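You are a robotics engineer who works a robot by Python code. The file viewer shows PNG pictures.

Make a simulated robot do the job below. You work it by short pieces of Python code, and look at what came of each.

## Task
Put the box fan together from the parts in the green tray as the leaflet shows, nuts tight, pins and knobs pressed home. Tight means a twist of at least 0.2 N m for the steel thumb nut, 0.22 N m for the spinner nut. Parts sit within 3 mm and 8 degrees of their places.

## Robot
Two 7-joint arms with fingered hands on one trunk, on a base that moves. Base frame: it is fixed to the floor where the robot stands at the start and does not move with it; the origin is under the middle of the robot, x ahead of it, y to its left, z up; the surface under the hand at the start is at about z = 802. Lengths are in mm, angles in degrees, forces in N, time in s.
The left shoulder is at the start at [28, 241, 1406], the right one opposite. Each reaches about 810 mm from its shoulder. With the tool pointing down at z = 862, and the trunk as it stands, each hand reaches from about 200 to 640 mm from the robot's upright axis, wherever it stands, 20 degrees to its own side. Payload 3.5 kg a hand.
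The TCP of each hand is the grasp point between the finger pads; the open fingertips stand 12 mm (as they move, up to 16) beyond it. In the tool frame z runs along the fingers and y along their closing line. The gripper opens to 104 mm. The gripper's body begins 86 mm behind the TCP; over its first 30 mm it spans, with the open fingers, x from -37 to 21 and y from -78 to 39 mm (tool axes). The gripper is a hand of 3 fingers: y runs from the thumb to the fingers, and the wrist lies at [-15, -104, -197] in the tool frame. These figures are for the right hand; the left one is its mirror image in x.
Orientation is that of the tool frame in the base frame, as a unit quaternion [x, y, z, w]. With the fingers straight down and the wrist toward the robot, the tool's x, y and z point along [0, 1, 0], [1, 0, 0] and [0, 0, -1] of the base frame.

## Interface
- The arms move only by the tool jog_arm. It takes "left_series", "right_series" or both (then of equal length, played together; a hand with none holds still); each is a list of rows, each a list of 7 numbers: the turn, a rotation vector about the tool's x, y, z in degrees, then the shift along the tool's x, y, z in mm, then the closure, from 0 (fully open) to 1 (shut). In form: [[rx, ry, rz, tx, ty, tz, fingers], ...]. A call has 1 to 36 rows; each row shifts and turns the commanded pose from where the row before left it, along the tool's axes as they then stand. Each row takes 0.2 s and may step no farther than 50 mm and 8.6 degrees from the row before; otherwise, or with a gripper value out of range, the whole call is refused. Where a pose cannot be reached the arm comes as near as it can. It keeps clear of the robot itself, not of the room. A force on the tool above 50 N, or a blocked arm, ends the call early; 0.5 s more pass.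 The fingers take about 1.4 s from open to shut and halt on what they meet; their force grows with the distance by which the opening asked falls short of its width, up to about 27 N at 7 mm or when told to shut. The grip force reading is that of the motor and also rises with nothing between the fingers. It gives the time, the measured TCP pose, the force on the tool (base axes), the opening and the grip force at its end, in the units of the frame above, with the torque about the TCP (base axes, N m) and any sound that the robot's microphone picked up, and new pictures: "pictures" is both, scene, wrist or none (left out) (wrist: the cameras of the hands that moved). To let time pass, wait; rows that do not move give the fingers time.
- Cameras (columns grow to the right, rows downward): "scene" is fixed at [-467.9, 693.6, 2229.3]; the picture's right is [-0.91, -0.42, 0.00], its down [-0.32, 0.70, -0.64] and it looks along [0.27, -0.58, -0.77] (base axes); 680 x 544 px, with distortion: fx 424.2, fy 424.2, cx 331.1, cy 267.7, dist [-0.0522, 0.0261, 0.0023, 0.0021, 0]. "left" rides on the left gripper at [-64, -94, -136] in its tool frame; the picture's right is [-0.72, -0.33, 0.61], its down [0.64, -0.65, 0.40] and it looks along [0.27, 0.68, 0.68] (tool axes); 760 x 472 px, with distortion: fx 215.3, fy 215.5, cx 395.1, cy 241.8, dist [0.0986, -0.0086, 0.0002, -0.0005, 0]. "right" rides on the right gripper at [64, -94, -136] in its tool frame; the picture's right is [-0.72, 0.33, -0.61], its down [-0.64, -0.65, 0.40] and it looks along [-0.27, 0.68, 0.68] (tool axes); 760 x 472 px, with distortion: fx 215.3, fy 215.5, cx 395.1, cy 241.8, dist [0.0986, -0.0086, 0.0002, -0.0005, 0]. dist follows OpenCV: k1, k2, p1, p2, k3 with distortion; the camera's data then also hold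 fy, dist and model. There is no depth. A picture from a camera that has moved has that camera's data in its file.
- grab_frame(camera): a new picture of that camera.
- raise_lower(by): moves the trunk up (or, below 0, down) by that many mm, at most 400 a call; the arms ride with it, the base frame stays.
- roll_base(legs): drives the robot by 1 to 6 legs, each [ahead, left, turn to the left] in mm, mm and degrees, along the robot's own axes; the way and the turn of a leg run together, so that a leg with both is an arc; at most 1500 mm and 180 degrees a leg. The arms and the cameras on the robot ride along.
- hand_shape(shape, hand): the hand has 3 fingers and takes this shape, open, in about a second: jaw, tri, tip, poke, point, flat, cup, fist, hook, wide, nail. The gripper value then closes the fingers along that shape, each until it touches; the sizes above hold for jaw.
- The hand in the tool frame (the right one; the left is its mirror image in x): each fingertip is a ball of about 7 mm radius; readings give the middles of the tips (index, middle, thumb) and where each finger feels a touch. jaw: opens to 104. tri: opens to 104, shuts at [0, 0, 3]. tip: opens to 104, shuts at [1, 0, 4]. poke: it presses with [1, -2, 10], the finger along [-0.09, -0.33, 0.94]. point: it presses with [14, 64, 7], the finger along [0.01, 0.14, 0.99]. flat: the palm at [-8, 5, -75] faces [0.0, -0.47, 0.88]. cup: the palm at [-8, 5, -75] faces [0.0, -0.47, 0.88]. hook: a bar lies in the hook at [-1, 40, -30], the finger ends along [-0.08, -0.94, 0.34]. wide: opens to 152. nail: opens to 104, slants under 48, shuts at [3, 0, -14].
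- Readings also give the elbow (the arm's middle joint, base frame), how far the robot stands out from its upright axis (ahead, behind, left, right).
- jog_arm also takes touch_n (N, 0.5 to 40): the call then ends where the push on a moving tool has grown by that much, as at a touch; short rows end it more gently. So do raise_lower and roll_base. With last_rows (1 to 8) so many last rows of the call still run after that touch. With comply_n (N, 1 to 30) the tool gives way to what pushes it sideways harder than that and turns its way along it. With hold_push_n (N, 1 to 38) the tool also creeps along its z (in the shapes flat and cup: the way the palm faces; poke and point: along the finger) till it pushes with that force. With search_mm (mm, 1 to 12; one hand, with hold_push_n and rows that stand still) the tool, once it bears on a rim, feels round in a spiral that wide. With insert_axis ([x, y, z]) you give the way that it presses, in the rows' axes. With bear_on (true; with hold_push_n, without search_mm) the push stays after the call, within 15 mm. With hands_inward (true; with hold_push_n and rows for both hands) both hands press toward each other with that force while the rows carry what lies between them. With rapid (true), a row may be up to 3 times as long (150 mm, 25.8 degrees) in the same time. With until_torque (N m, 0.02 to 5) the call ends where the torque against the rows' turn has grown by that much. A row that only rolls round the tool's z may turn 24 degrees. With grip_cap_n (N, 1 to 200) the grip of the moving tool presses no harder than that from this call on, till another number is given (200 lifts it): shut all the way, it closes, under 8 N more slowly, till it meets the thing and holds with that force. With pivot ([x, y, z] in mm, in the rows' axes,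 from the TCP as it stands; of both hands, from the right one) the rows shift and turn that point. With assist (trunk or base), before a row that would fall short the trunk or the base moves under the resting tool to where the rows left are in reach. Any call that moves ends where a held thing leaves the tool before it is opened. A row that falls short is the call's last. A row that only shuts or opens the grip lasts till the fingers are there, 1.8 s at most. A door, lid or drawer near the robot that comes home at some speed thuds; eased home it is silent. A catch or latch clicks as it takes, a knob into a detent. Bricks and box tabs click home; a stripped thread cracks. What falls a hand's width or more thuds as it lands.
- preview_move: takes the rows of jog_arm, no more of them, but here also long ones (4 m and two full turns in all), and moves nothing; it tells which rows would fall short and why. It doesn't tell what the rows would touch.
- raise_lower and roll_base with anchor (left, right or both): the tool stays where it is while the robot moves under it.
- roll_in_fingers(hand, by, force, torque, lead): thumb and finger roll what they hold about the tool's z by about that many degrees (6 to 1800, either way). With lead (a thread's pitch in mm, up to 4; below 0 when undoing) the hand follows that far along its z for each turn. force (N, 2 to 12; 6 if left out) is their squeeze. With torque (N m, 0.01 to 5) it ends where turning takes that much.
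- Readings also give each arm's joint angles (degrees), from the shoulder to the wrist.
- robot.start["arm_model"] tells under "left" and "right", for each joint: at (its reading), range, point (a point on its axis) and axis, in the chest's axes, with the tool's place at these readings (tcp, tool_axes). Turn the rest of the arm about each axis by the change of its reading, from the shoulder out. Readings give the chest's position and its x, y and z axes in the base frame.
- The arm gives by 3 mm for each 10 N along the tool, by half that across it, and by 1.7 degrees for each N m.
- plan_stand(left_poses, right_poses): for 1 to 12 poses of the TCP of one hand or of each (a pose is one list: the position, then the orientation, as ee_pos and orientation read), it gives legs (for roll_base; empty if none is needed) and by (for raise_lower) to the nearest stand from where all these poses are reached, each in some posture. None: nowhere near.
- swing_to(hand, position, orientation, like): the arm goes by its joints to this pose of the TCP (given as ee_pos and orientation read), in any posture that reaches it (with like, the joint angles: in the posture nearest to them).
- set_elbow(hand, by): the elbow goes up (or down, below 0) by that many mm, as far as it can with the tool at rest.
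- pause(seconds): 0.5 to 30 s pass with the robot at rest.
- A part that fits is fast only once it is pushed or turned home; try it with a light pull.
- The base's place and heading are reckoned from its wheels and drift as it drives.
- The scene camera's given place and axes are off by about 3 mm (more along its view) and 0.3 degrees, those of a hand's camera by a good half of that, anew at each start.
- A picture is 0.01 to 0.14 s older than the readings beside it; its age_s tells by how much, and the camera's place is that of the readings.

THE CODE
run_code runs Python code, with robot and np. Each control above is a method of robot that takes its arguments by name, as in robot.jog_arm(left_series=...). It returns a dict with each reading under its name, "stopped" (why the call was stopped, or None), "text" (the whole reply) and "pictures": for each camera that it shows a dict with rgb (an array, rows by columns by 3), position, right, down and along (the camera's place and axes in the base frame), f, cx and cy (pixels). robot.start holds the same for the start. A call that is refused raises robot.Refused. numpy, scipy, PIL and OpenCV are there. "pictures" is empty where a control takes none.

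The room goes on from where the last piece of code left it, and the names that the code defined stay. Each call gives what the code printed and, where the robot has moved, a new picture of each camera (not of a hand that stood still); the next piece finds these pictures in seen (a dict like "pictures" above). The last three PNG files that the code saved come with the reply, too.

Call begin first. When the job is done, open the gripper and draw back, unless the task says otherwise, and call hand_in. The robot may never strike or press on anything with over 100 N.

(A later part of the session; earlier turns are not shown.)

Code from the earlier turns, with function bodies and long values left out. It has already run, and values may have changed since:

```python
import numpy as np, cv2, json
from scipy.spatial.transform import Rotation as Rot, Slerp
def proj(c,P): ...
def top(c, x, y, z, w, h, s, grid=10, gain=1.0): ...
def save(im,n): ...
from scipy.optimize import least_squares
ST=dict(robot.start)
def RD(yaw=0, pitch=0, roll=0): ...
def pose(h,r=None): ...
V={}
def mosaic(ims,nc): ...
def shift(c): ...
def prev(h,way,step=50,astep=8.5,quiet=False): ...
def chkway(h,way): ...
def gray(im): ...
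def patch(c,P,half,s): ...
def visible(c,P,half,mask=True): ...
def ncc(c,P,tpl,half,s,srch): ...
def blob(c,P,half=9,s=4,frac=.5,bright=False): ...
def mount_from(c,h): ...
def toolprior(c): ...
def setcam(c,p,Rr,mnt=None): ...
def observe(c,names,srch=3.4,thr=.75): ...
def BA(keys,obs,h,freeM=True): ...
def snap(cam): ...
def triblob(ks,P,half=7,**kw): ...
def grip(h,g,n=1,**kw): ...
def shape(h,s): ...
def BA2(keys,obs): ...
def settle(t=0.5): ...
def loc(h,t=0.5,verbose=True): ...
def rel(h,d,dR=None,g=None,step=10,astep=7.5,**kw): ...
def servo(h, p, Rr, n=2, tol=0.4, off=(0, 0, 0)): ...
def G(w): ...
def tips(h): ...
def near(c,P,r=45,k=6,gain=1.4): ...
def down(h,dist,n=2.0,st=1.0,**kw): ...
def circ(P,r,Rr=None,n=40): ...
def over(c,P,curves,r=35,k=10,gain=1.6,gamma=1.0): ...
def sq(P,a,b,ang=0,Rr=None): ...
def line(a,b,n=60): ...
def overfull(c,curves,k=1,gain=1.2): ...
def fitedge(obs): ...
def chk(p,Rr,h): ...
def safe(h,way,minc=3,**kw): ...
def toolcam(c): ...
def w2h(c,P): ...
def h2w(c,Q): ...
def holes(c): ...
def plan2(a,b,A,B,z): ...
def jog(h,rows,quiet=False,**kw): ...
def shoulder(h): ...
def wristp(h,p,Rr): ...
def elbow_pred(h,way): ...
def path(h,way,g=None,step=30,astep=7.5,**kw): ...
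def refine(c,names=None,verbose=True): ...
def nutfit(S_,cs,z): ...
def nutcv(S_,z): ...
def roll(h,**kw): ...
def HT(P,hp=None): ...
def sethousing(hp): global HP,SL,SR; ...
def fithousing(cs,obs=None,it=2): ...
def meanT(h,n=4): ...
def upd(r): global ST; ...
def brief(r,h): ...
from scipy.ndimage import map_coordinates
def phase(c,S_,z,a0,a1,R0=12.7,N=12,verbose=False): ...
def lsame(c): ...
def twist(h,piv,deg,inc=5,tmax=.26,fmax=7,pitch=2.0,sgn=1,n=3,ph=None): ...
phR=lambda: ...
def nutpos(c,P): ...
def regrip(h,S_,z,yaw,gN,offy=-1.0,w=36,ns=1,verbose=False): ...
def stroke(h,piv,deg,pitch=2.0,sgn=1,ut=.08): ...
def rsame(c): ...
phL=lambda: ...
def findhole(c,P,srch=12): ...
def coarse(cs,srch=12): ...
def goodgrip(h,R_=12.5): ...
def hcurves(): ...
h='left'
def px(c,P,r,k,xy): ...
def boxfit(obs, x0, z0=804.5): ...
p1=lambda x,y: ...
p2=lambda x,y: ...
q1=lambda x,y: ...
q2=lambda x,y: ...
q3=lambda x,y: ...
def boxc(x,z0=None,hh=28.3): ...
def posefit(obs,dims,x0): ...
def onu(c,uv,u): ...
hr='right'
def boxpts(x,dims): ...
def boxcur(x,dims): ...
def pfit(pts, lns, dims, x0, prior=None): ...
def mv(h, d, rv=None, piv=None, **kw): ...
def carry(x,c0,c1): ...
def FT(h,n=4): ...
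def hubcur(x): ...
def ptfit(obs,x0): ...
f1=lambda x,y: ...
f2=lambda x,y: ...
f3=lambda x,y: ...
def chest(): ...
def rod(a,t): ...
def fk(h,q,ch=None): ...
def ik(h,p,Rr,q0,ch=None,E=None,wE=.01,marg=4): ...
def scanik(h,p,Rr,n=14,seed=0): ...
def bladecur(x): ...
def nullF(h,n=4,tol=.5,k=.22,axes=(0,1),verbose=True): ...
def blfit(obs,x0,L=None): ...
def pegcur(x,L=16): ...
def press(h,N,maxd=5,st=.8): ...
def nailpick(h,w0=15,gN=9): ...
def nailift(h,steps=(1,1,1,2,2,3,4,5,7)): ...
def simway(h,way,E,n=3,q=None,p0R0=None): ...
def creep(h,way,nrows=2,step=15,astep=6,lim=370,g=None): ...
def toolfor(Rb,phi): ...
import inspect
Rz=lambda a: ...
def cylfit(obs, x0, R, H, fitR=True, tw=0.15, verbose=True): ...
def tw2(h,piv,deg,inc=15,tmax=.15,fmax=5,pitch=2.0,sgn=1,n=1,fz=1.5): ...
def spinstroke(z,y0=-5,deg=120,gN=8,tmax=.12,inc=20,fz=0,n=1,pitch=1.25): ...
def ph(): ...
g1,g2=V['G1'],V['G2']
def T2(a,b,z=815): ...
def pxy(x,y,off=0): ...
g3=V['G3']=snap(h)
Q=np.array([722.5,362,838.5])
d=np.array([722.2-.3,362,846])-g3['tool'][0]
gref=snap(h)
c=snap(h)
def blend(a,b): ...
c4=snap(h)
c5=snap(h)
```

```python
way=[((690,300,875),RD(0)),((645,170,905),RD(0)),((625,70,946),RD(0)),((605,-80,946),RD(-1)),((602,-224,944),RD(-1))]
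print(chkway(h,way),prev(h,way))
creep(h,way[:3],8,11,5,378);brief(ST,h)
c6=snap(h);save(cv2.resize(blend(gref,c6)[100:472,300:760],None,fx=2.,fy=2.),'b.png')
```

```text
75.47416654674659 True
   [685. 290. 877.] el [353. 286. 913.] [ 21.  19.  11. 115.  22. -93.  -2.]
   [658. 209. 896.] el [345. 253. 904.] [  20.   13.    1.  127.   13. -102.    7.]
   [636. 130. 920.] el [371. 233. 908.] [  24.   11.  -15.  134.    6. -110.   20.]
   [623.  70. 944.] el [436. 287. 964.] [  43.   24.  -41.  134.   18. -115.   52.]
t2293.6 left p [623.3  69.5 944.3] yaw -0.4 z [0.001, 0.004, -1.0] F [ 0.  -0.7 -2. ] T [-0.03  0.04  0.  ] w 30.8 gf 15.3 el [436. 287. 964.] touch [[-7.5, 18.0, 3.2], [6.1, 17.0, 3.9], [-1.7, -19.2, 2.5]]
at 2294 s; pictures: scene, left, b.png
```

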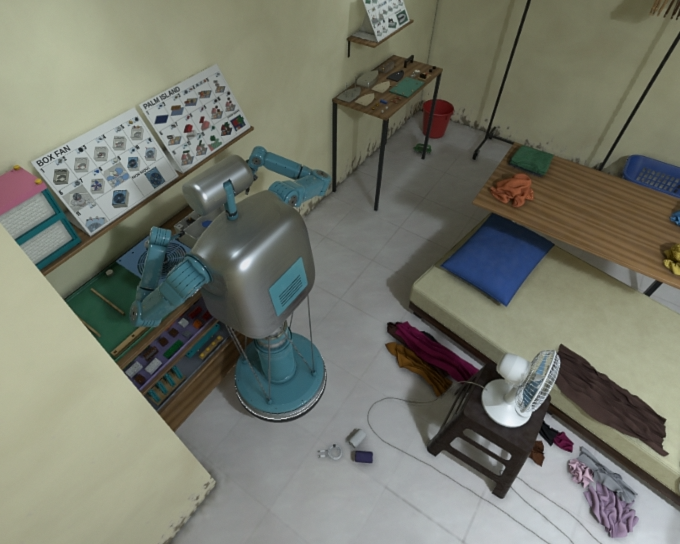

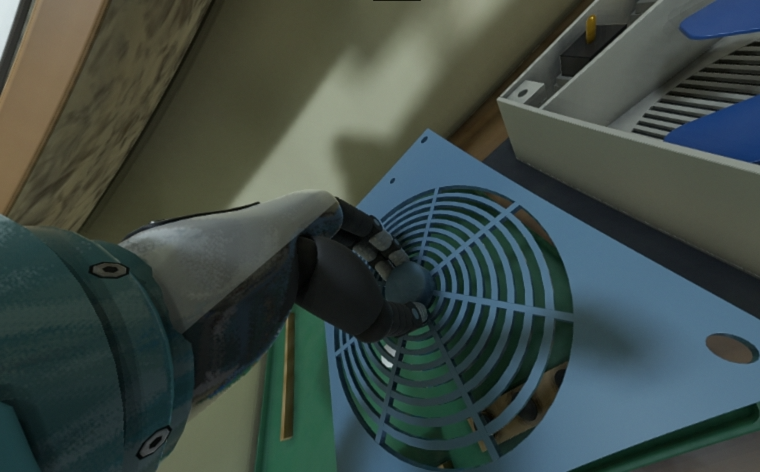

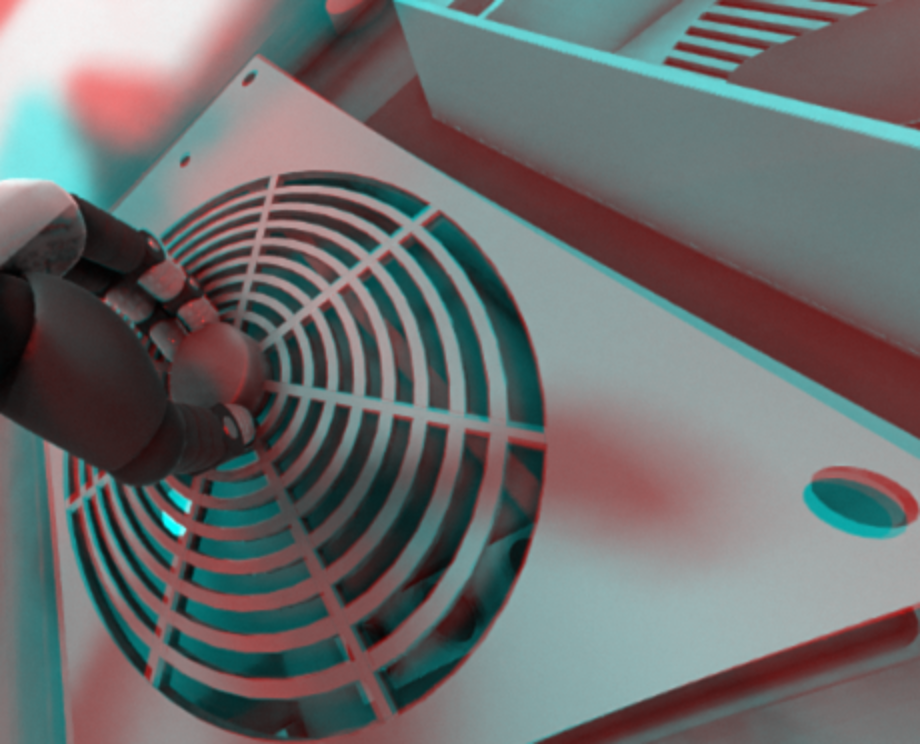

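```python
def gmodel():
    P=[];N=[]
    def line(a,b,n,st=4):
        k=int(np.hypot(b[0]-a[0],b[1]-a[1])/st)
        for t in np.linspace(.03,.97,k): P.append([a[0]+(b[0]-a[0])*t,a[1]+(b[1]-a[1])*t,0]);N.append([*n,0])
    line((-110.2,-110.2),(160.2,-110.2),(0,-1));line((-110.2,110.2),(160.2,110.2),(0,1));line((-110.2,-110),(-110.2,110),(-1,0));line((160.2,-110),(160.2,110),(1,0))
    for a in np.arange(0,360,2.5):
        if min(a%45,45-a%45)>3: t=np.radians(a);P.append([100*np.cos(t),100*np.sin(t),0]);N.append([-np.cos(t),-np.sin(t),0])
    for (x,y,r) in [(-98,-98,4.4),(-98,98,4.4),(148,-98,4.4),(148,98,4.4),(138,40,4),(138,-40,4)]:
        for a in np.arange(0,360,24): t=np.radians(a);P.append([x+r*np.cos(t),y+r*np.sin(t),0]);N.append([-np.cos(t),-np.sin(t),0])
    for a in np.arange(0,360,45):
        t=np.radians(a);e=np.array([np.cos(t),np.sin(t),0]);n=np.array([-e[1],e[0],0])
        for r in (95,96.5,86,77,68,59,50):
            for s in (-1,1): P.append(e*r+s*n*2.1);N.append(s*n)
    return np.array(P,float),np.array(N,float)
GP,GN=gmodel()
HANDL=np.array([(0,205),(120,235),(320,183),(375,205),(412,250),(412,290),(432,305),(428,335),(365,350),(300,310),(200,400),(150,472),(0,472)],np.int32)
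def edgefit(cams,x0,P,N,thick=3.,rads=(7,4,2.5,2),masks=None,verbose=True,prior=None,ming=5):
    x=np.array(x0,float)
    ims=[cv2.GaussianBlur(c['rgb'].astype(np.float32),(0,0),.6) for c in cams]
    for R in rads:
        Rb=Rot.from_rotvec(np.radians(x[3:]));obs=[]
        for ci,(c,im) in enumerate(zip(cams,ims)):
            W=x[:3]+Rb.apply(P);Nw=Rb.apply(N);vis=np.einsum('ij,ij->i',Nw,c['position']-W)>0
            Pl=P.copy()
            if thick is None: keep=~vis
            else: keep=np.ones(len(P),bool);Pl[vis,2]-=thick
            W=x[:3]+Rb.apply(Pl);Tg=np.cross(Nw,Rb.apply([0,0,1.]))
            q=proj(c,W);tq=proj(c,W+Tg*.5)-q;tq/=np.linalg.norm(tq,axis=1)[:,None];nq=np.stack([-tq[:,1],tq[:,0]],1)
            ok=keep&np.isfinite(q).all(1)&np.isfinite(nq).all(1)&(q[:,0]>9)&(q[:,0]<750)&(q[:,1]>9)&(q[:,1]<462)
            if masks and masks[ci] is not None:
                m=np.zeros((472,760),np.uint8);cv2.fillPoly(m,[masks[ci]],1);ii=np.where(ok)[0];ok[ii]=m[q[ii,1].astype(int),q[ii,0].astype(int)]==0
            ii=np.where(ok)[0];s=np.arange(-R-1,R+1.01,.25)
            S_=q[ii,None,:]+nq[ii,None,:]*s[None,:,None]
            I=np.stack([map_coordinates(im[...,k],[S_[...,1],S_[...,0]],order=1) for k in range(3)],-1)
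            g=np.linalg.norm(I[:,8:]-I[:,:-8],axis=-1)/2;ss=s[4:-4];gw=g*np.exp(-(ss/R)**2*.7);j=gw.argmax(1);gm=g[np.arange(len(j)),j]
            w=np.clip(g-.6*gm[:,None],0,None)*(np.abs(ss[None]-ss[j][:,None])<=1.25);off=(w*ss).sum(1)/np.maximum(w.sum(1),1e-6)
            k=gm>ming;obs.append((c,Pl[ii[k]],q[ii[k]]+nq[ii[k]]*off[k,None],nq[ii[k]]))
        def res(y):
            Rb=Rot.from_rotvec(np.radians(y[3:]))
            r=[np.einsum('ij,ij->i',proj(c,y[:3]+Rb.apply(p))-u,n) for c,p,u,n in obs]
            if prior is not None: r.append((y-np.array(x0))/prior*.5)
            return np.nan_to_num(np.concatenate(r))
        s=least_squares(res,x,loss='cauchy',f_scale=max(.4,R/5));x=s.x
    if verbose: print('fit',x[:3].round(2),'rot',x[3:].round(2),'n',[len(o[1]) for o in obs],'med %.2f'%np.median(np.abs(s.fun)))
    return x
def gcur(x,z=0):
    Rb=Rot.from_rotvec(np.radians(x[3:]));T=lambda q:x[:3]+Rb.apply(q)
    return [sq(T([25,0,z]),135.2,110.2,0,Rb),circ(T([0,0,z]),100,Rb,90)]+[circ(T([a,b,z]),r,Rb) for a,b,r in [(-98,-98,4.4),(-98,98,4.4),(148,-98,4.4),(148,98,4.4),(138,40,4),(138,-40,4)]]
for th in (None,3.,4.):
    xg=edgefit([g3],[722.2,362,825.5,0,0,.2],GP,GN,th,masks=[HANDL]);edgefit([g2],[722.2,362,825.5,0,0,.2],GP,GN,th,masks=[HANDL])
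xr=edgefit([gref],xg,GP,GN,3.,masks=[HANDL])
x6=edgefit([c6],carry(xr,gref,c6),GP,GN,3.,rads=(9,7,4,2.5,2),masks=[HANDL])
save(overfull(c6,gcur(x6),2,1.5),'a.png')
```

```text
fit [721.93 361.91 825.68] rot [-0.09  0.06  0.15] n [222] med 0.07
fit [722.19 362.1  826.13] rot [0.01 0.11 0.2 ] n [268] med 0.07
fit [721.94 361.99 825.91] rot [-0.17  0.12  0.15] n [353] med 0.18
fit [722.2  362.18 826.29] rot [-0.04  0.15  0.2 ] n [422] med 0.14
fit [721.93 361.95 825.78] rot [-0.12  0.11  0.16] n [350] med 0.16
fit [722.19 362.14 826.17] rot [-0.03  0.16  0.19] n [419] med 0.13
fit [722.46 361.64 826.6 ] rot [-0.11  0.12  0.23] n [338] med 0.22
fit [622.27  68.29 932.41] rot [-0.98  0.9   0.67] n [330] med 0.16
at 2294 s; pictures: a.png
```

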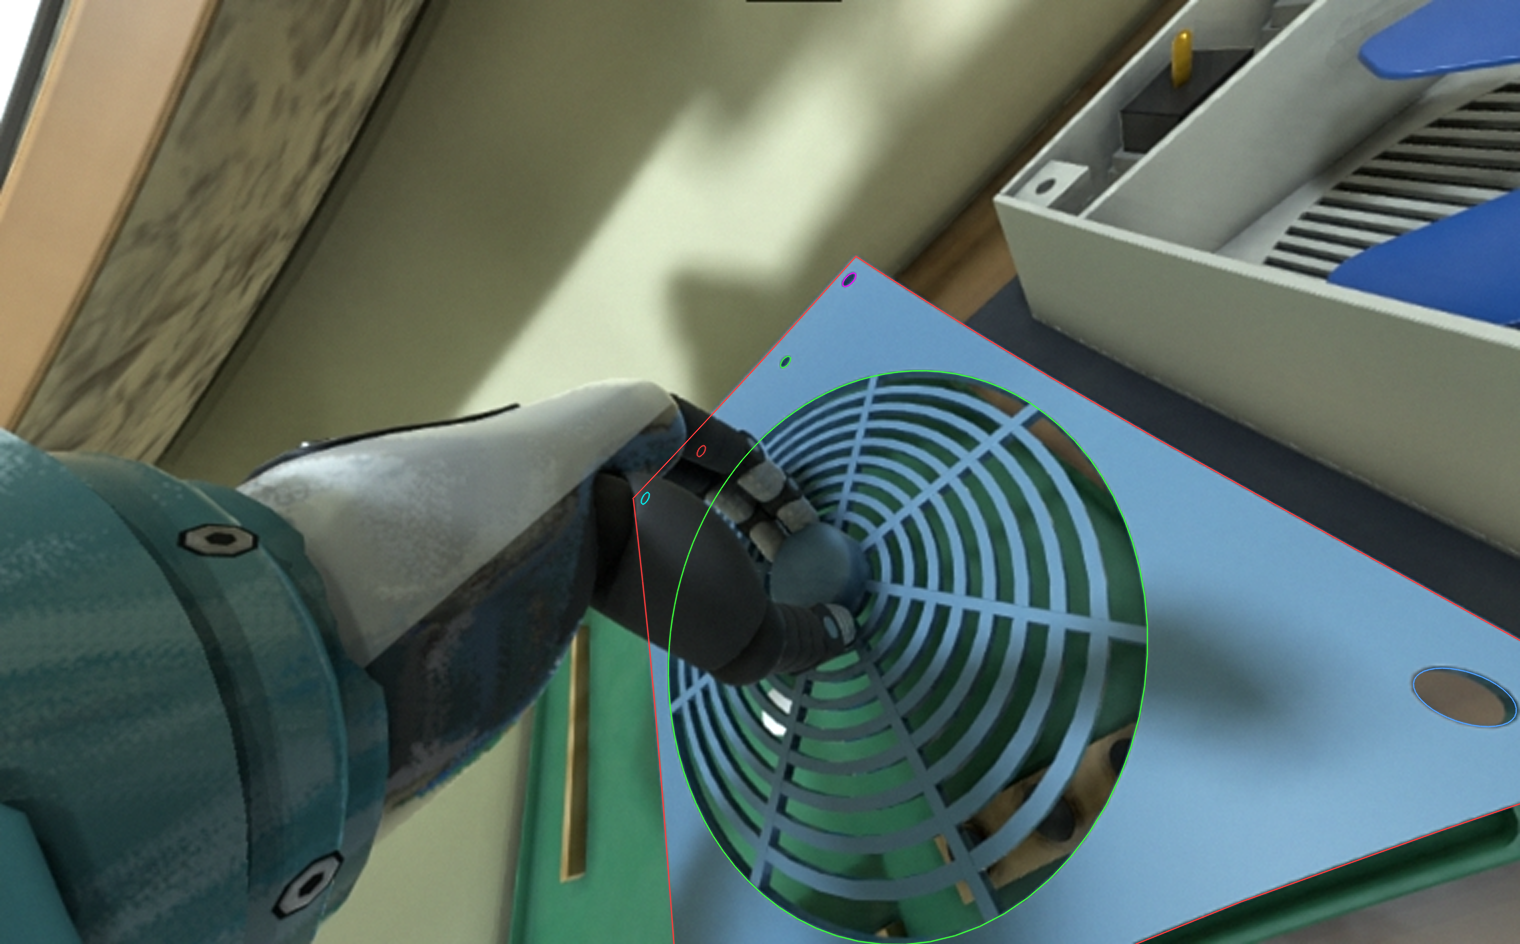

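```python
cr=refine(snap(hr));r1=V['r1'];r2=V['r2']
def rimmodel(x0,x1,y,t):
    P=[];N=[]
    def line(a,b,n,st=4):
        k=int(np.hypot(b[0]-a[0],b[1]-a[1])/st)
        for s in np.linspace(.04,.96,k): P.append([a[0]+(b[0]-a[0])*s,a[1]+(b[1]-a[1])*s,0]);N.append([*n,0])
    for d,sg in ((0,1),(t,-1)):
        line((x0+d,-y+d),(x1-d,-y+d),(0,-sg));line((x0+d,y-d),(x1-d,y-d),(0,sg));line((x0+d,-y+d),(x0+d,y-d),(-sg,0));line((x1-d,-y+d),(x1-d,y-d),(sg,0))
    return np.array(P,float),np.array(N,float)
ims=[]
for c in (r1,r2):
    for (a,b) in ((500,-125),(500,-325),(752,-125),(752,-325)):
        ims.append(top(c,a,b,903,44,44,9,10,1.4))
save(mosaic(ims,4),'a.png')
```

```text
refine n=6 med 0.59 corr [ 0.44 -0.31  0.87  0.27  0.15 -0.03] tool [ 629.66 -419.65  951.31]
at 2294 s; pictures: a.png
```

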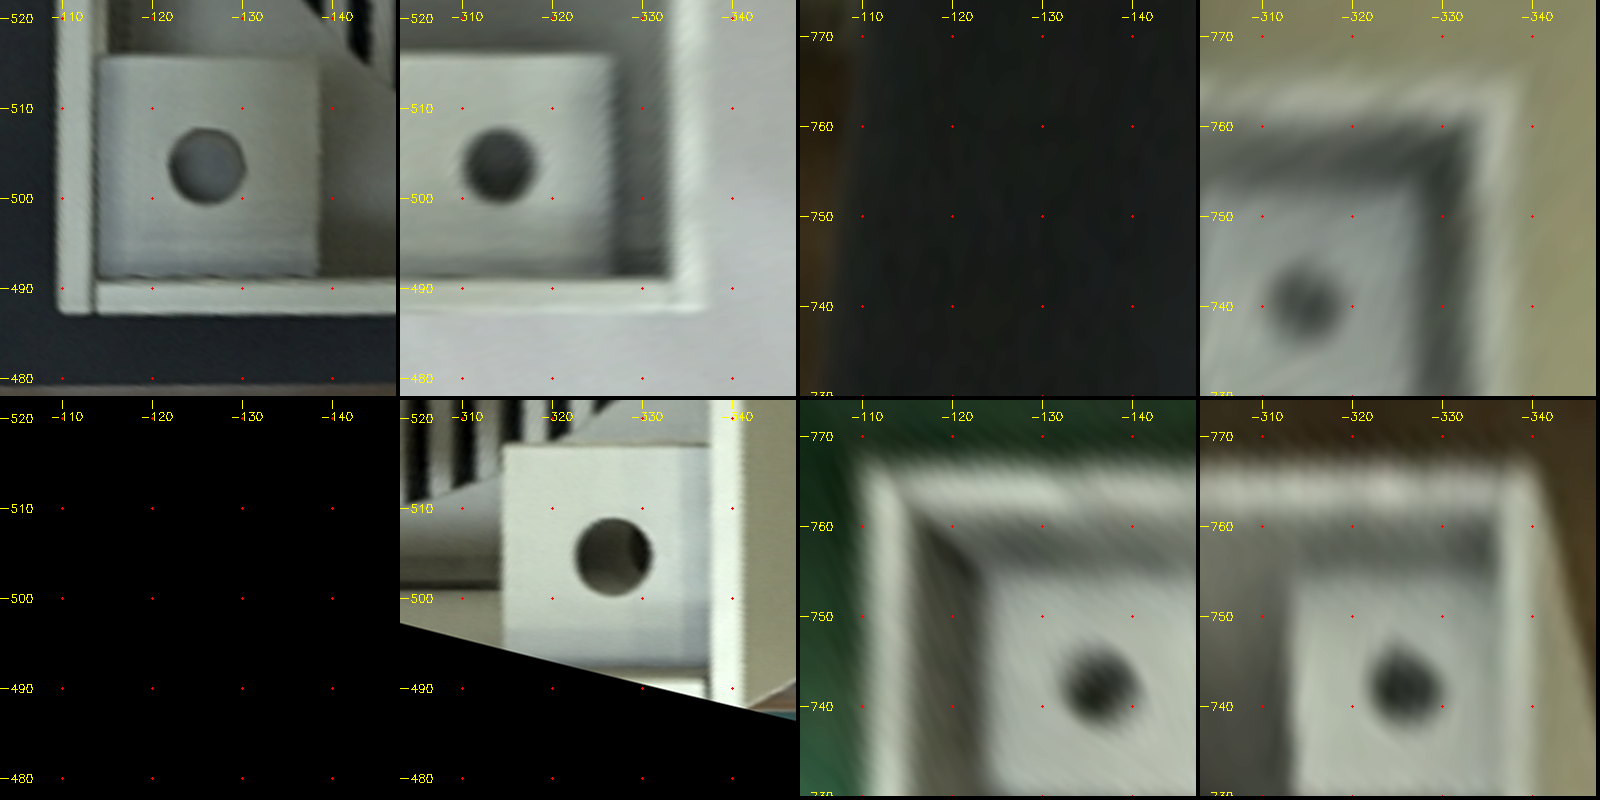

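```python
def hmodel(x0=-114.5,x1=164.5,y=114.5,t=3.8,dz=-5):
    P,N=rimmodel(x0,x1,y,t);P=list(P);N=list(N)
    for (a,b) in [(-98,-98),(-98,98),(148,-98),(148,98)]:
        for an in np.arange(0,360,20): s=np.radians(an);P.append([a+4.2*np.cos(s),b+4.2*np.sin(s),dz]);N.append([-np.cos(s),-np.sin(s),0])
    return np.array(P,float),np.array(N,float)
def hcur(x,x0=-114.5,x1=164.5,y=114.5,t=3.8):
    Rb=Rot.from_rotvec(np.radians(x[3:]));T=lambda q:x[:3]+Rb.apply(q)
    return [sq(T([(x0+x1)/2,0,0]),(x1-x0)/2,y,0,Rb),sq(T([(x0+x1)/2,0,0]),(x1-x0)/2-t,y-t,0,Rb)]+[circ(T([a,b,-5]),4.2,Rb) for a,b in [(-98,-98),(-98,98),(148,-98),(148,98)]]
x0h=np.array([602.3,-224.9,900,0,0,-.1])
for dims in [(-114.5,164.5,114.5,3.8,-5),(-115,165,115,4,-5),(-114.5,164.5,114.5,3.8,-6),(-115,165,115,4,-6),(-114.5,164.5,114.5,4,-7),(-114,164,114,3.5,-6)]:
    P,N=hmodel(*dims);print(dims)
    for c,m in ((r1,HANDL),(r2,None)): xh_=edgefit([c],x0h,P,N,None,rads=(3,2,1.5),masks=[m])
P,N=hmodel()
xh1=edgefit([r1],x0h,P,N,None,rads=(3,2,1.5),masks=[HANDL])
save(overfull(r1,hcur(xh1),3,1.3)[240:1300,1000:2000],'a.png')
```

```text
(-114.5, 164.5, 114.5, 3.8, -5)
fit [ 601.6  -223.97  902.8 ] rot [ 2.07  0.02 -0.  ] n [270] med 0.14
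numpy/_core/fromnumeric.py:3860: RuntimeWarning: Mean of empty slice.
  return _methods._mean(a, axis=axis, dtype=dtype,
numpy/_core/_methods.py:144: RuntimeWarning: invalid value encountered in scalar divide
  ret = ret.dtype.type(ret / rcount)
fit [ 627.74 -591.94 1520.15] rot [-190.17   15.54   18.32] n [0] med nan
(-115, 165, 115, 4, -5)
fit [ 601.97 -224.13  898.21] rot [ 0.09 -0.06  0.02] n [245] med 0.12
fit [ 635.56 -642.87 1659.83] rot [-212.7    49.29   23.37] n [0] med nan
(-114.5, 164.5, 114.5, 3.8, -6)
fit [ -71.74 -832.13  849.46] rot [ 249.47 -431.3   386.52] n [0] med nan
fit [ 683.25 -759.5  1818.61] rot [-295.17   -5.96    0.75] n [0] med nan
(-115, 165, 115, 4, -6)
fit [ 604.49   13.28 1688.  ] rot [309.53 -70.87  -1.39] n [0] med nan
fit [ 719.83 -770.99 1789.95] rot [-334.65  -80.8   -28.08] n [0] med nan
(-114.5, 164.5, 114.5, 4, -7)
fit [-477.47  -11.69  952.98] rot [-71.64  61.64  15.86] n [0] med nan
fit [ 691.09 -757.22 1819.07] rot [-295.51   -7.72   -3.14] n [0] med nan
(-114, 164, 114, 3.5, -6)
fit [ 601.28 -223.67  910.32] rot [ 5.34  0.03 -0.03] n [239] med 0.21
fit [ 680.87 -761.04 1818.44] rot [-293.58   -3.04    2.17] n [0] med nan
fit [ 601.6  -223.97  902.8 ] rot [ 2.07  0.02 -0.  ] n [270] med 0.14
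at 2294 s; pictures: a.png
```

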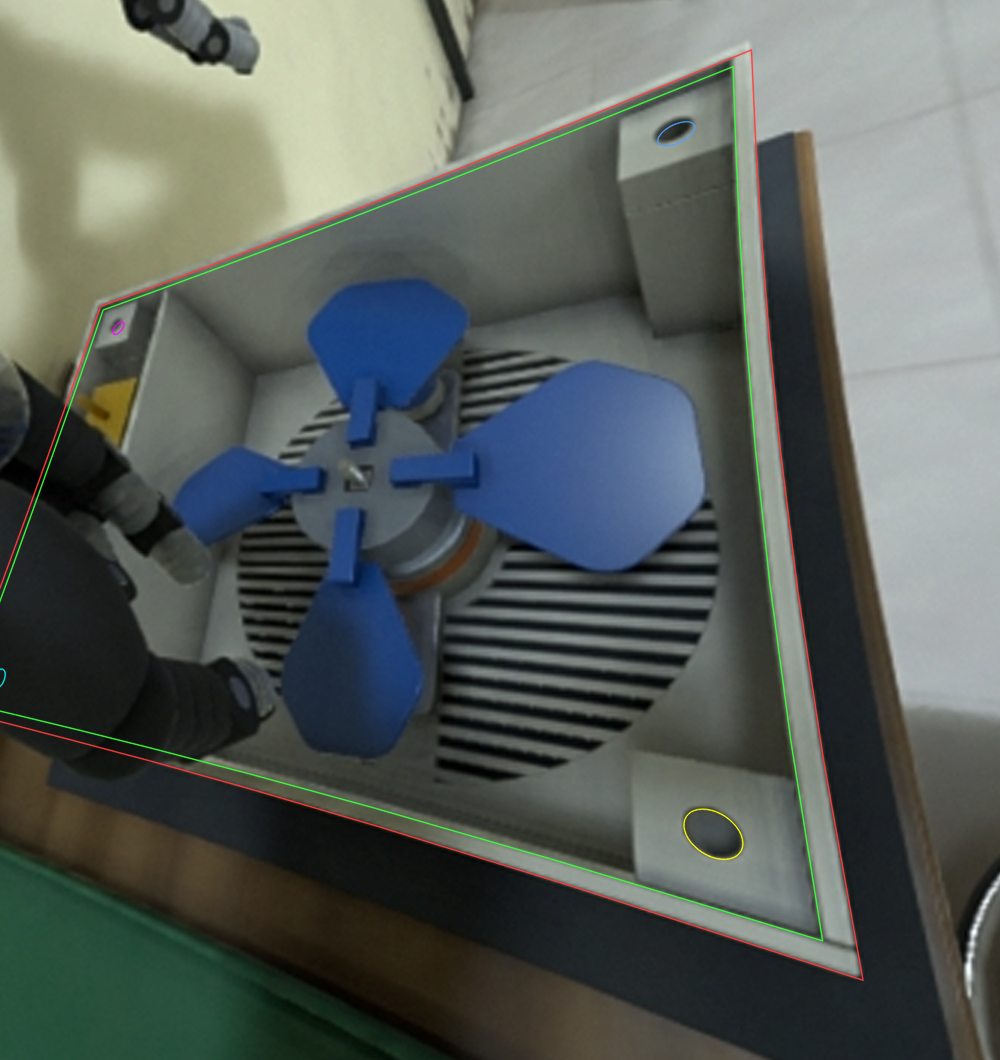

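```python
src=inspect.getsource(edgefit).replace("return np.nan_to_num(np.concatenate(r))","return np.nan_to_num(np.concatenate(r),nan=50.)").replace("s=least_squares(res,x,loss='cauchy',f_scale=max(.4,R/5));x=s.x","s=least_squares(lambda d:res(x+d),np.zeros(6),loss='soft_l1',f_scale=max(.15,R/10),x_scale=[1,1,1,.3,.3,.3]);x=x+s.x")
src=src.replace("g=np.linalg.norm(I[:,8:]-I[:,:-8],axis=-1)/2;","sg=np.sign(np.einsum('ij,ij->i',proj(c,W[ii]+Nw[ii]*.5)-q[ii],nq[ii]));g=np.linalg.norm(I[:,8:]-I[:,:-8],axis=-1)/2;g=g if not bright else np.clip(-(I[:,8:]-I[:,:-8]).sum(-1)*sg[:,None]/3.4,0,None);").replace("ming=5):","ming=5,bright=False):")
exec(src);EDGESRC=src
pr=np.array([3,3,1.5,.1,.1,1])
for dims in [(-114.5,164.5,114.5,3.8,-4),(-115,165,115,4,-4),(-115,165,115,4,-5),(-115,165,115,4,-3),(-115.5,165.5,115.5,4,-4)]:
    P,N=hmodel(*dims);print(dims)
    for c,m in ((r1,HANDL),(r2,None)): xh_=edgefit([c],x0h-[0,0,1,0,0,0],P,N,0.,rads=(3,2,1.5,1.5),masks=[m],prior=pr,bright=True)
P,N=hmodel(-115,165,115,4,-4)
xh1=edgefit([r1],x0h,P,N,0.,rads=(3,2,1.5),masks=[HANDL],prior=pr,bright=True)
xh2=edgefit([r2],x0h,P,N,0.,rads=(3,2,1.5),masks=[None],prior=pr,bright=True)
HD=(-115,165,115,4)
save(overfull(r1,hcur(xh1,*HD),3,1.3)[240:1300,1000:2000],'a.png');save(overfull(r2,hcur(xh2,*HD),3,1.3)[0:1100,0:1300],'b.png')
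```

```text
(-114.5, 164.5, 114.5, 3.8, -4)
fit [ 601.58 -223.88  902.  ] rot [ 0.07 -0.   -0.  ] n [334] med 0.19
fit [ 601.62 -225.71  901.98] rot [0.35 0.01 0.23] n [358] med 0.29
(-115, 165, 115, 4, -4)
fit [ 601.99 -224.27  900.94] rot [-0.16 -0.03 -0.01] n [337] med 0.20
fit [ 601.64 -225.28  901.54] rot [ 0.27 -0.03  0.25] n [362] med 0.31
(-115, 165, 115, 4, -5)
fit [ 601.99 -224.29  901.12] rot [-0.06 -0.04 -0.01] n [337] med 0.20
fit [ 601.61 -225.41  901.87] rot [0.18 0.   0.22] n [363] med 0.30
(-115, 165, 115, 4, -3)
fit [ 601.98 -224.2   900.42] rot [-0.45 -0.03  0.  ] n [337] med 0.19
fit [ 601.8  -225.15  901.27] rot [ 0.33 -0.09  0.25] n [360] med 0.30
(-115.5, 165.5, 115.5, 4, -4)
fit [ 602.46 -224.56  898.83] rot [-0.91 -0.06  0.01] n [337] med 0.16
fit [ 601.76 -224.6   900.85] rot [ 0.2  -0.11  0.22] n [362] med 0.30
fit [ 601.99 -224.27  900.97] rot [-0.14 -0.03 -0.01] n [338] med 0.20
fit [ 601.64 -225.28  901.54] rot [ 0.27 -0.03  0.25] n [362] med 0.31
at 2294 s; pictures: a.png, b.png
```

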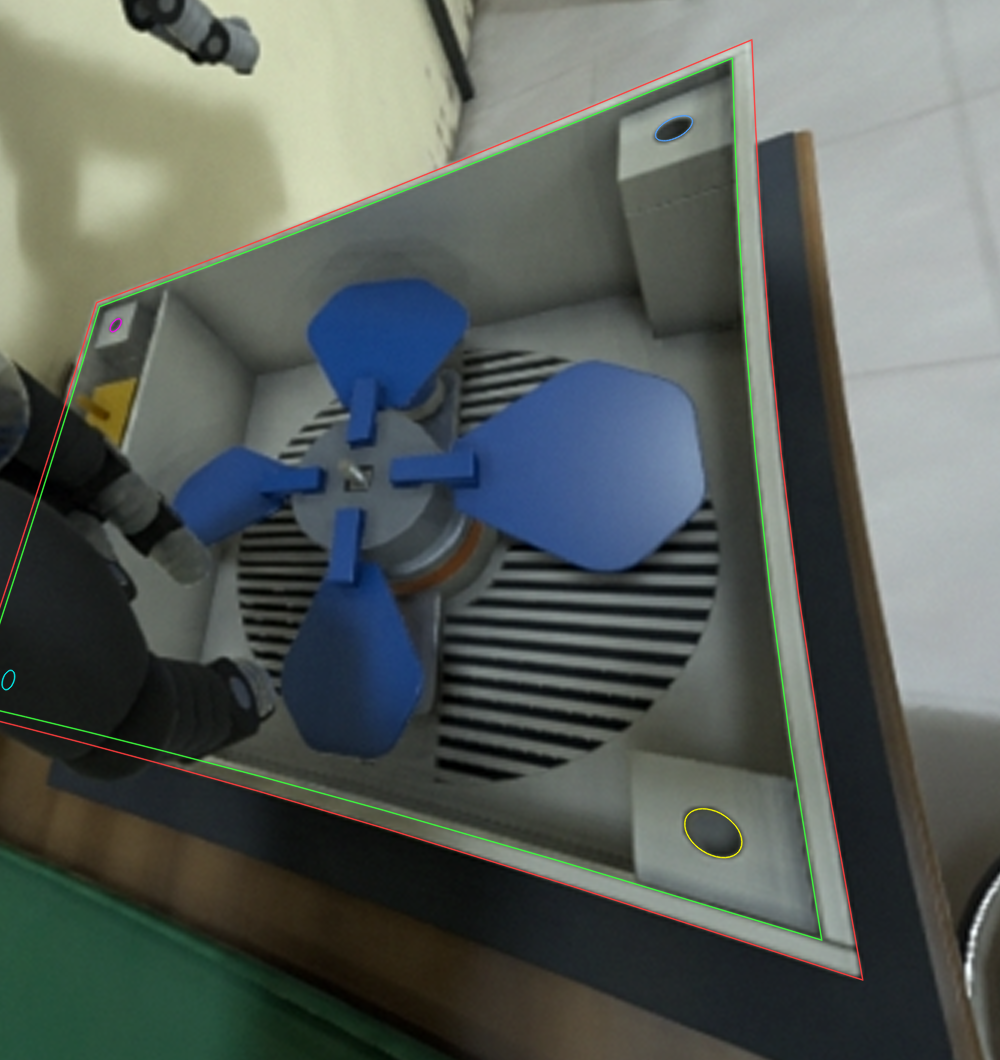

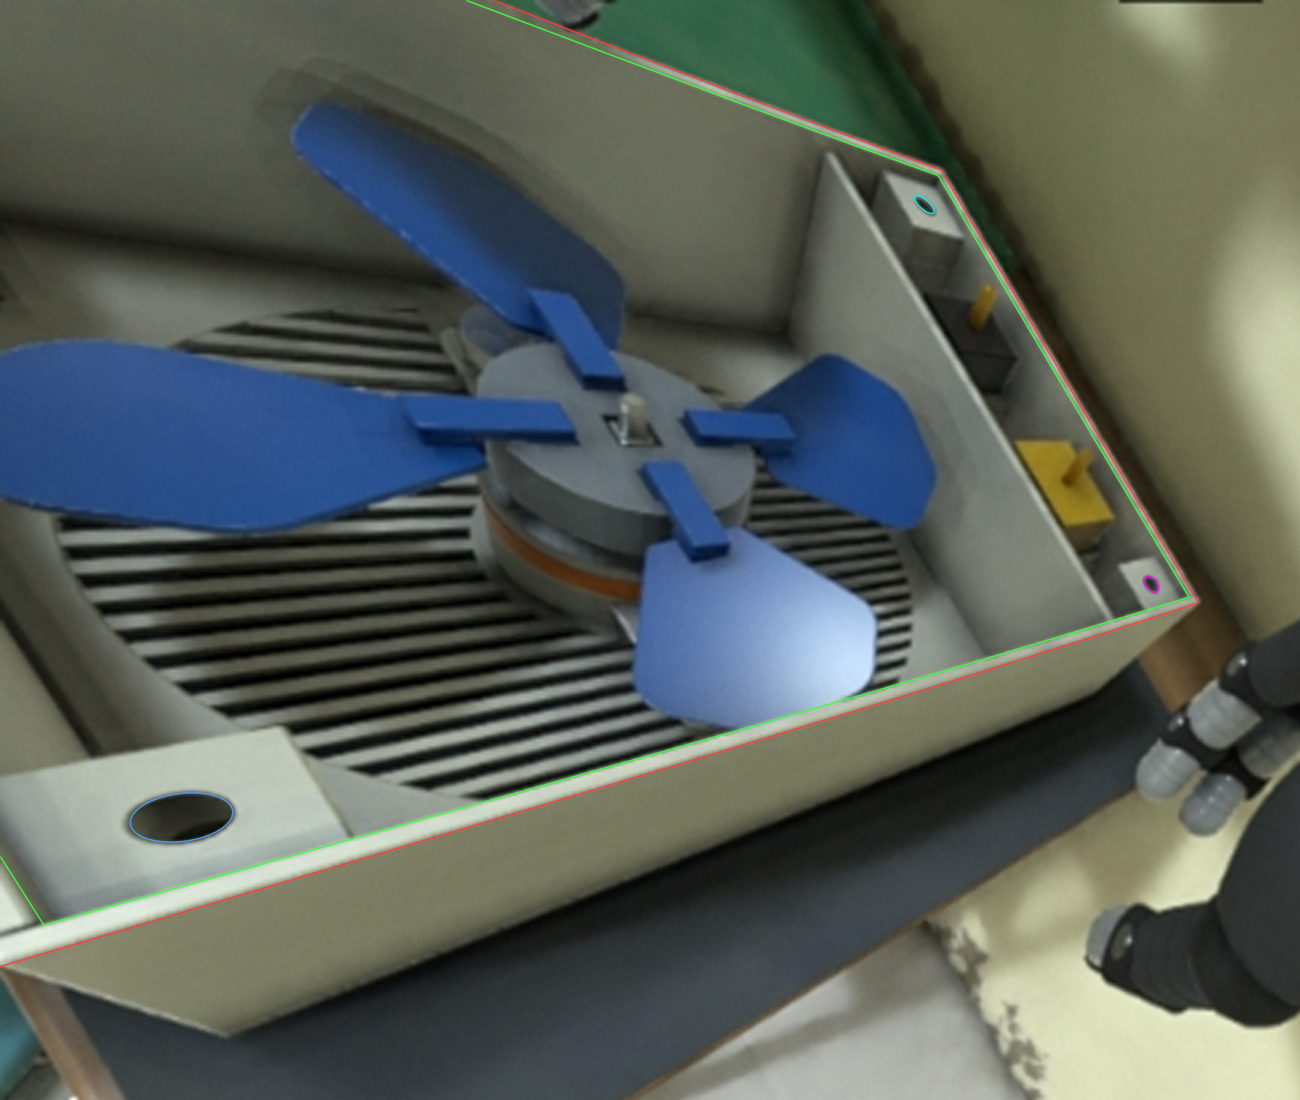

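```python
HPm,HNm=hmodel(-115,165,115,4,-5)
cr=snap(hr);crH=cr
xH=edgefit([cr],[602,-224.9,901,0,0,-.4],HPm,HNm,0.,rads=(4,3,2,1.5,1.5),masks=[None],prior=pr,bright=True)
RH=Rot.from_rotvec(np.radians(xH[3:]))
save(mosaic([over(cr,xH[:3]+RH.apply([138,s,0]),[circ(xH[:3]+RH.apply([138,s,z]),3) for z in (8,-10)],16,20,1.6) for s in (40,-40)],2),'b.png')
creep(h,way[3:],8,11,5,378);brief(ST,h)
settle(.7);cl=snap(h);cr=snap(hr)
xl=edgefit([cl],carry(x6,c6,cl),GP,GN,None,rads=(7,4,2.5,2,1.5),masks=[HANDL],prior=np.array([5,5,5,3,3,3.]))
xr=edgefit([cr],xl,GP,GN,None,rads=(4,2.5,2,1.5),masks=[None],prior=np.array([5,5,5,3,3,3.]))
save(mosaic([overfull(cl,gcur(xl)+hcur(xH,*HD),2,1.4)[150:,560:],overfull(cr,gcur(xr)+hcur(xH,*HD),2,1.4)[:794,:900]],2),'a.png')
```

```text
fit [ 601.44 -224.98  901.62] rot [ 0.06 -0.02 -0.16] n [368] med 0.30
   [614. -16. 947.] el [ 504.  253. 1021.] [  62.   18.  -65.  127.   25. -115.   75.]
   [ 606. -101.  948.] el [ 537.  182. 1061.] [  73.    5.  -77.  115.   31. -113.   88.]
   [ 605. -185.  948.] el [ 546.  110. 1122.] [  86.   -9.  -88.   98.   41. -103.   98.]
   [ 604. -225.  947.] el [ 537.   69. 1138.] [  88.  -16.  -90.   87.   44. -100.   99.]
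t2300.9 left p [ 604.1 -224.7  946.6] yaw -0.9 z [0.002, -0.001, -1.0] F [ 0.9 -0.2 -1.7] T [-0.03  0.02  0.01] w 30.8 gf 14.9 el [ 537.   69. 1138.] touch [[-7.7, 16.8, 3.9], [6.5, 15.9, 3.7], [-1.1, -19.9, 2.6]] 
fit [ 602.08 -226.06  935.08] rot [-1.43  0.08 -0.69] n [207] med 0.14
fit [ 602.3  -227.22  934.32] rot [-0.95 -0.51 -0.49] n [172] med 0.07
at 2302 s; pictures: scene, left, b.png, a.png
```

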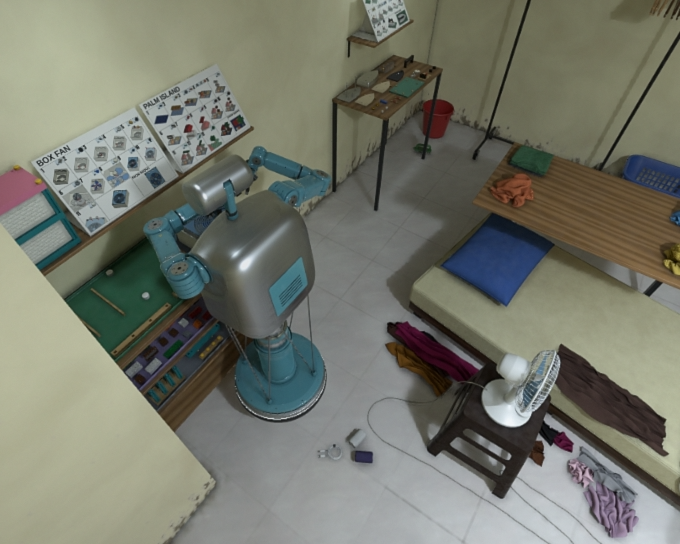

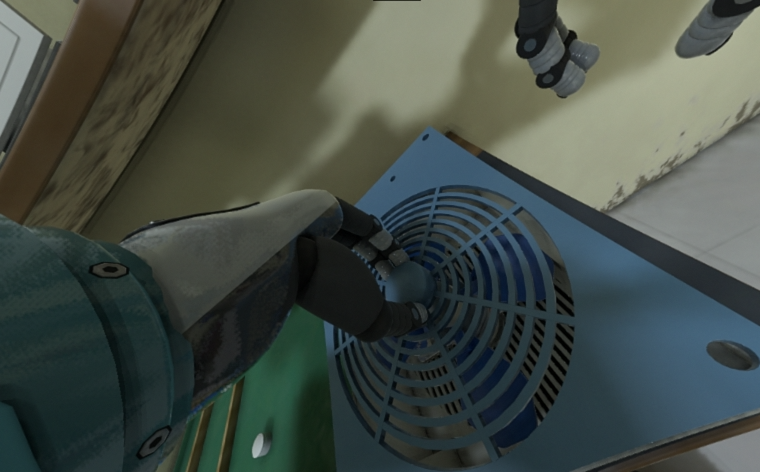

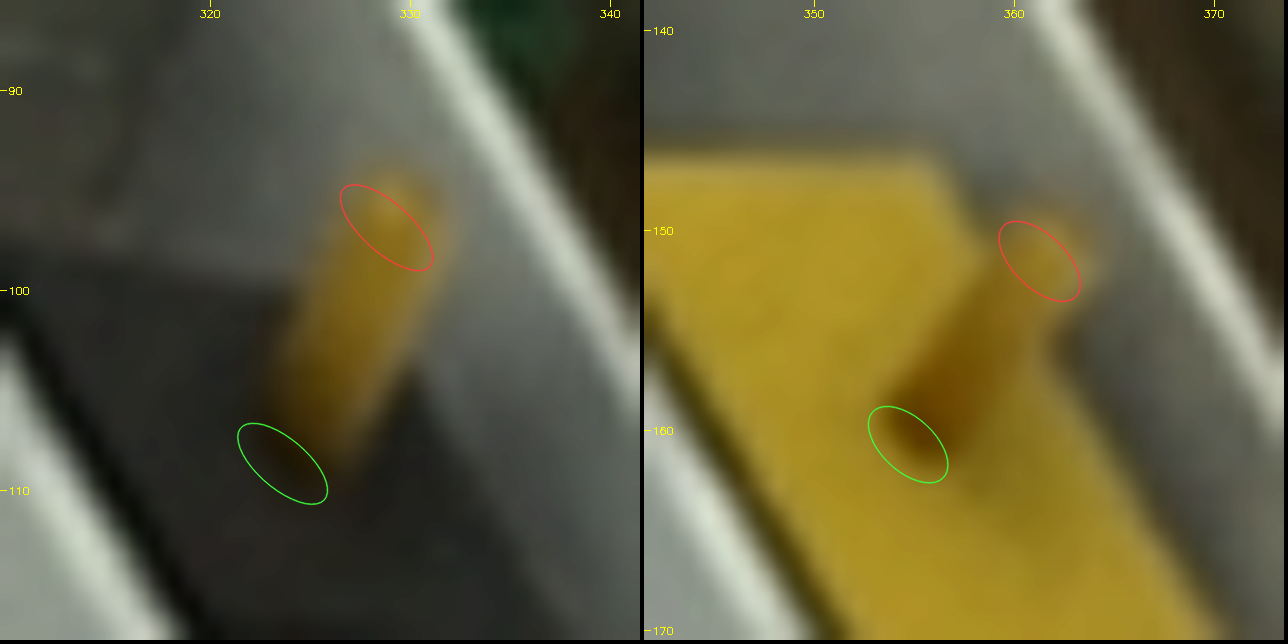

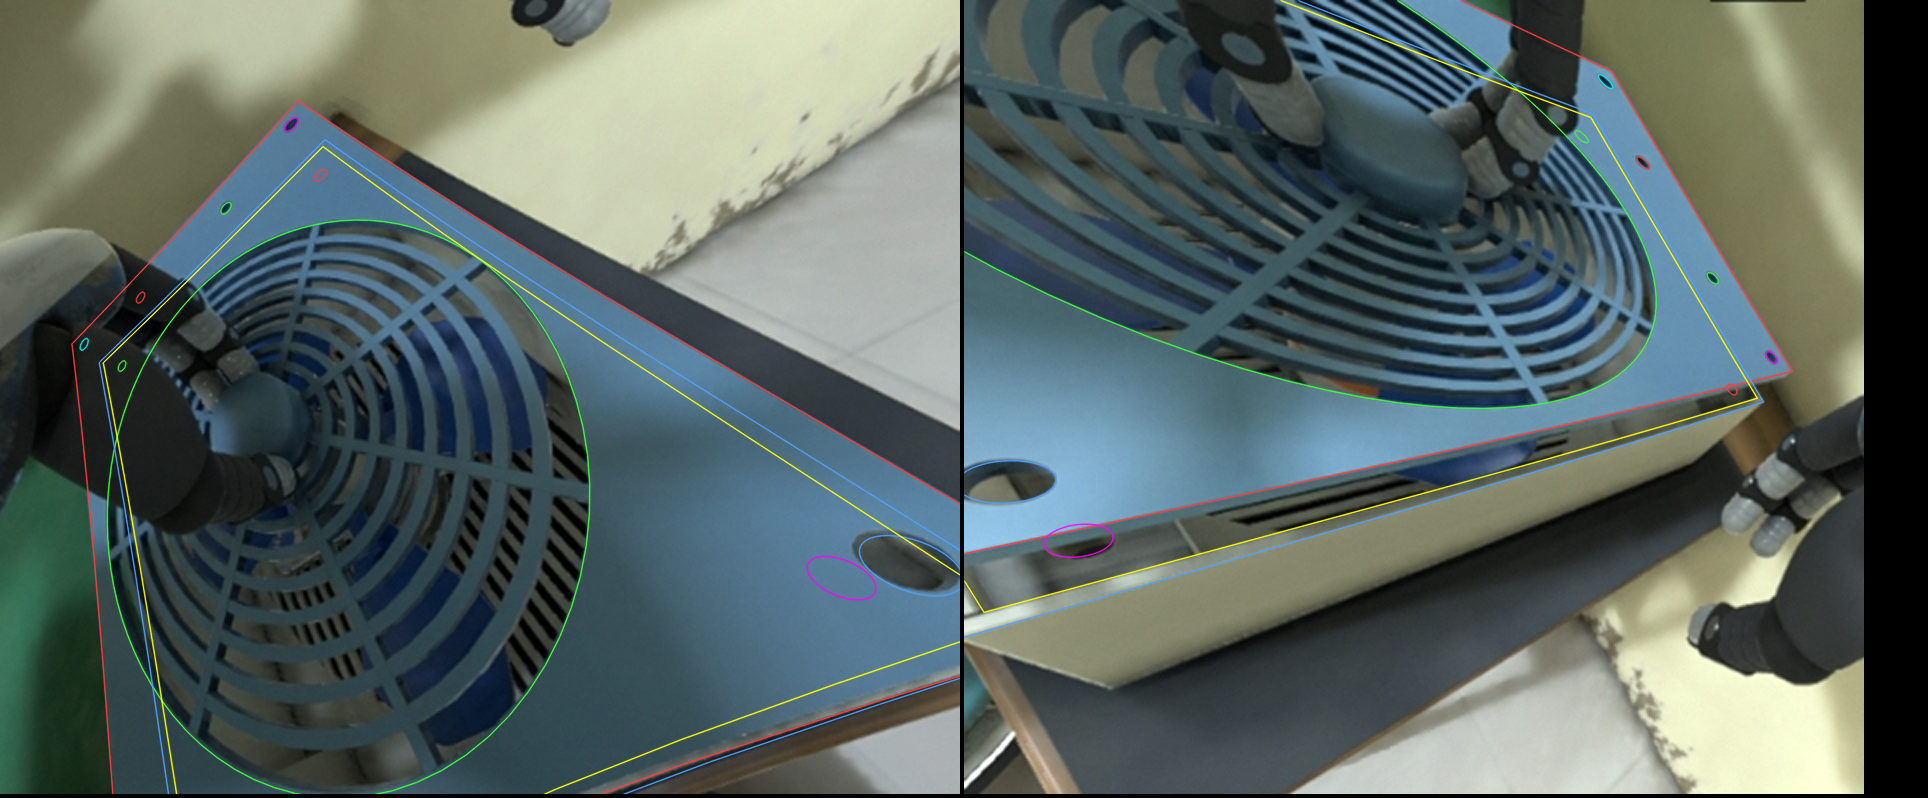

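```python
prg=np.array([5,5,5,3,3,3.])
def gfit(xp,cp):
    settle(.6);cl=snap(h);cr=snap(hr)
    cr=setcam(cr,*crH['tool']) if np.linalg.norm(cr['tool'][0]-crH['tool'][0])<.3 else cr
    x0=carry(xp,cp,cl)
    xr=edgefit([cr],x0,GP,GN,None,rads=(5,3,2,1.5),masks=[None],prior=prg)
    xl=edgefit([cl],x0,GP,GN,None,rads=(5,3,2,1.5),masks=[HANDL],prior=prg)
    print('  right tool',cr['tool'][0].round(2),crH['tool'][0].round(2))
    return xr,xl,cl,cr
def gmove(x,tgt,**kw):
    dR=Rot.from_rotvec(np.radians(tgt[3:]))*Rot.from_rotvec(np.radians(x[3:])).inv()
    return mv(h,tgt[:3]-x[:3],np.degrees(dR.as_rotvec()),x[:3],**kw)
tg=xH.copy();tg[2]=918
xm=xr.copy();xm[3:5]=(xr[3:5]*2+xl[3:5])/3
gmove(xm,tg,step=3)
xr,xl,cl,cr=gfit(xr,cl)
save(cv2.resize(blend(crH,cr)[100:400,0:460],None,fx=3,fy=3),'a.png')
save(overfull(cr,gcur(xr)+hcur(xH,*HD),3,1.4)[:1100,:1350],'b.png')
```

```text
t2303.2 left p [ 604.1 -222.9  929.6] yaw -0.4 z [-0.006, 0.018, -1.0] F [ 0.3  0.2 -2. ] T [0.01 0.01 0.06] w 30.8 gf 15.2 el [ 536.   67. 1129.] touch [[-7.7, 16.9, 4.7], [5.7, 16.4, 3.9], [-0.2, -20.2, 2.3]] 
fit [ 602.42 -224.76  917.89] rot [ 0.27 -0.09  0.  ] n [180] med 0.07
fit [ 603.19 -223.94  917.56] rot [ 0.21  0.25 -0.14] n [211] med 0.09
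  right tool [ 629.21 -419.34  950.45] [ 629.21 -419.34  950.45]
at 2304 s; pictures: scene, left, a.png, b.png
```

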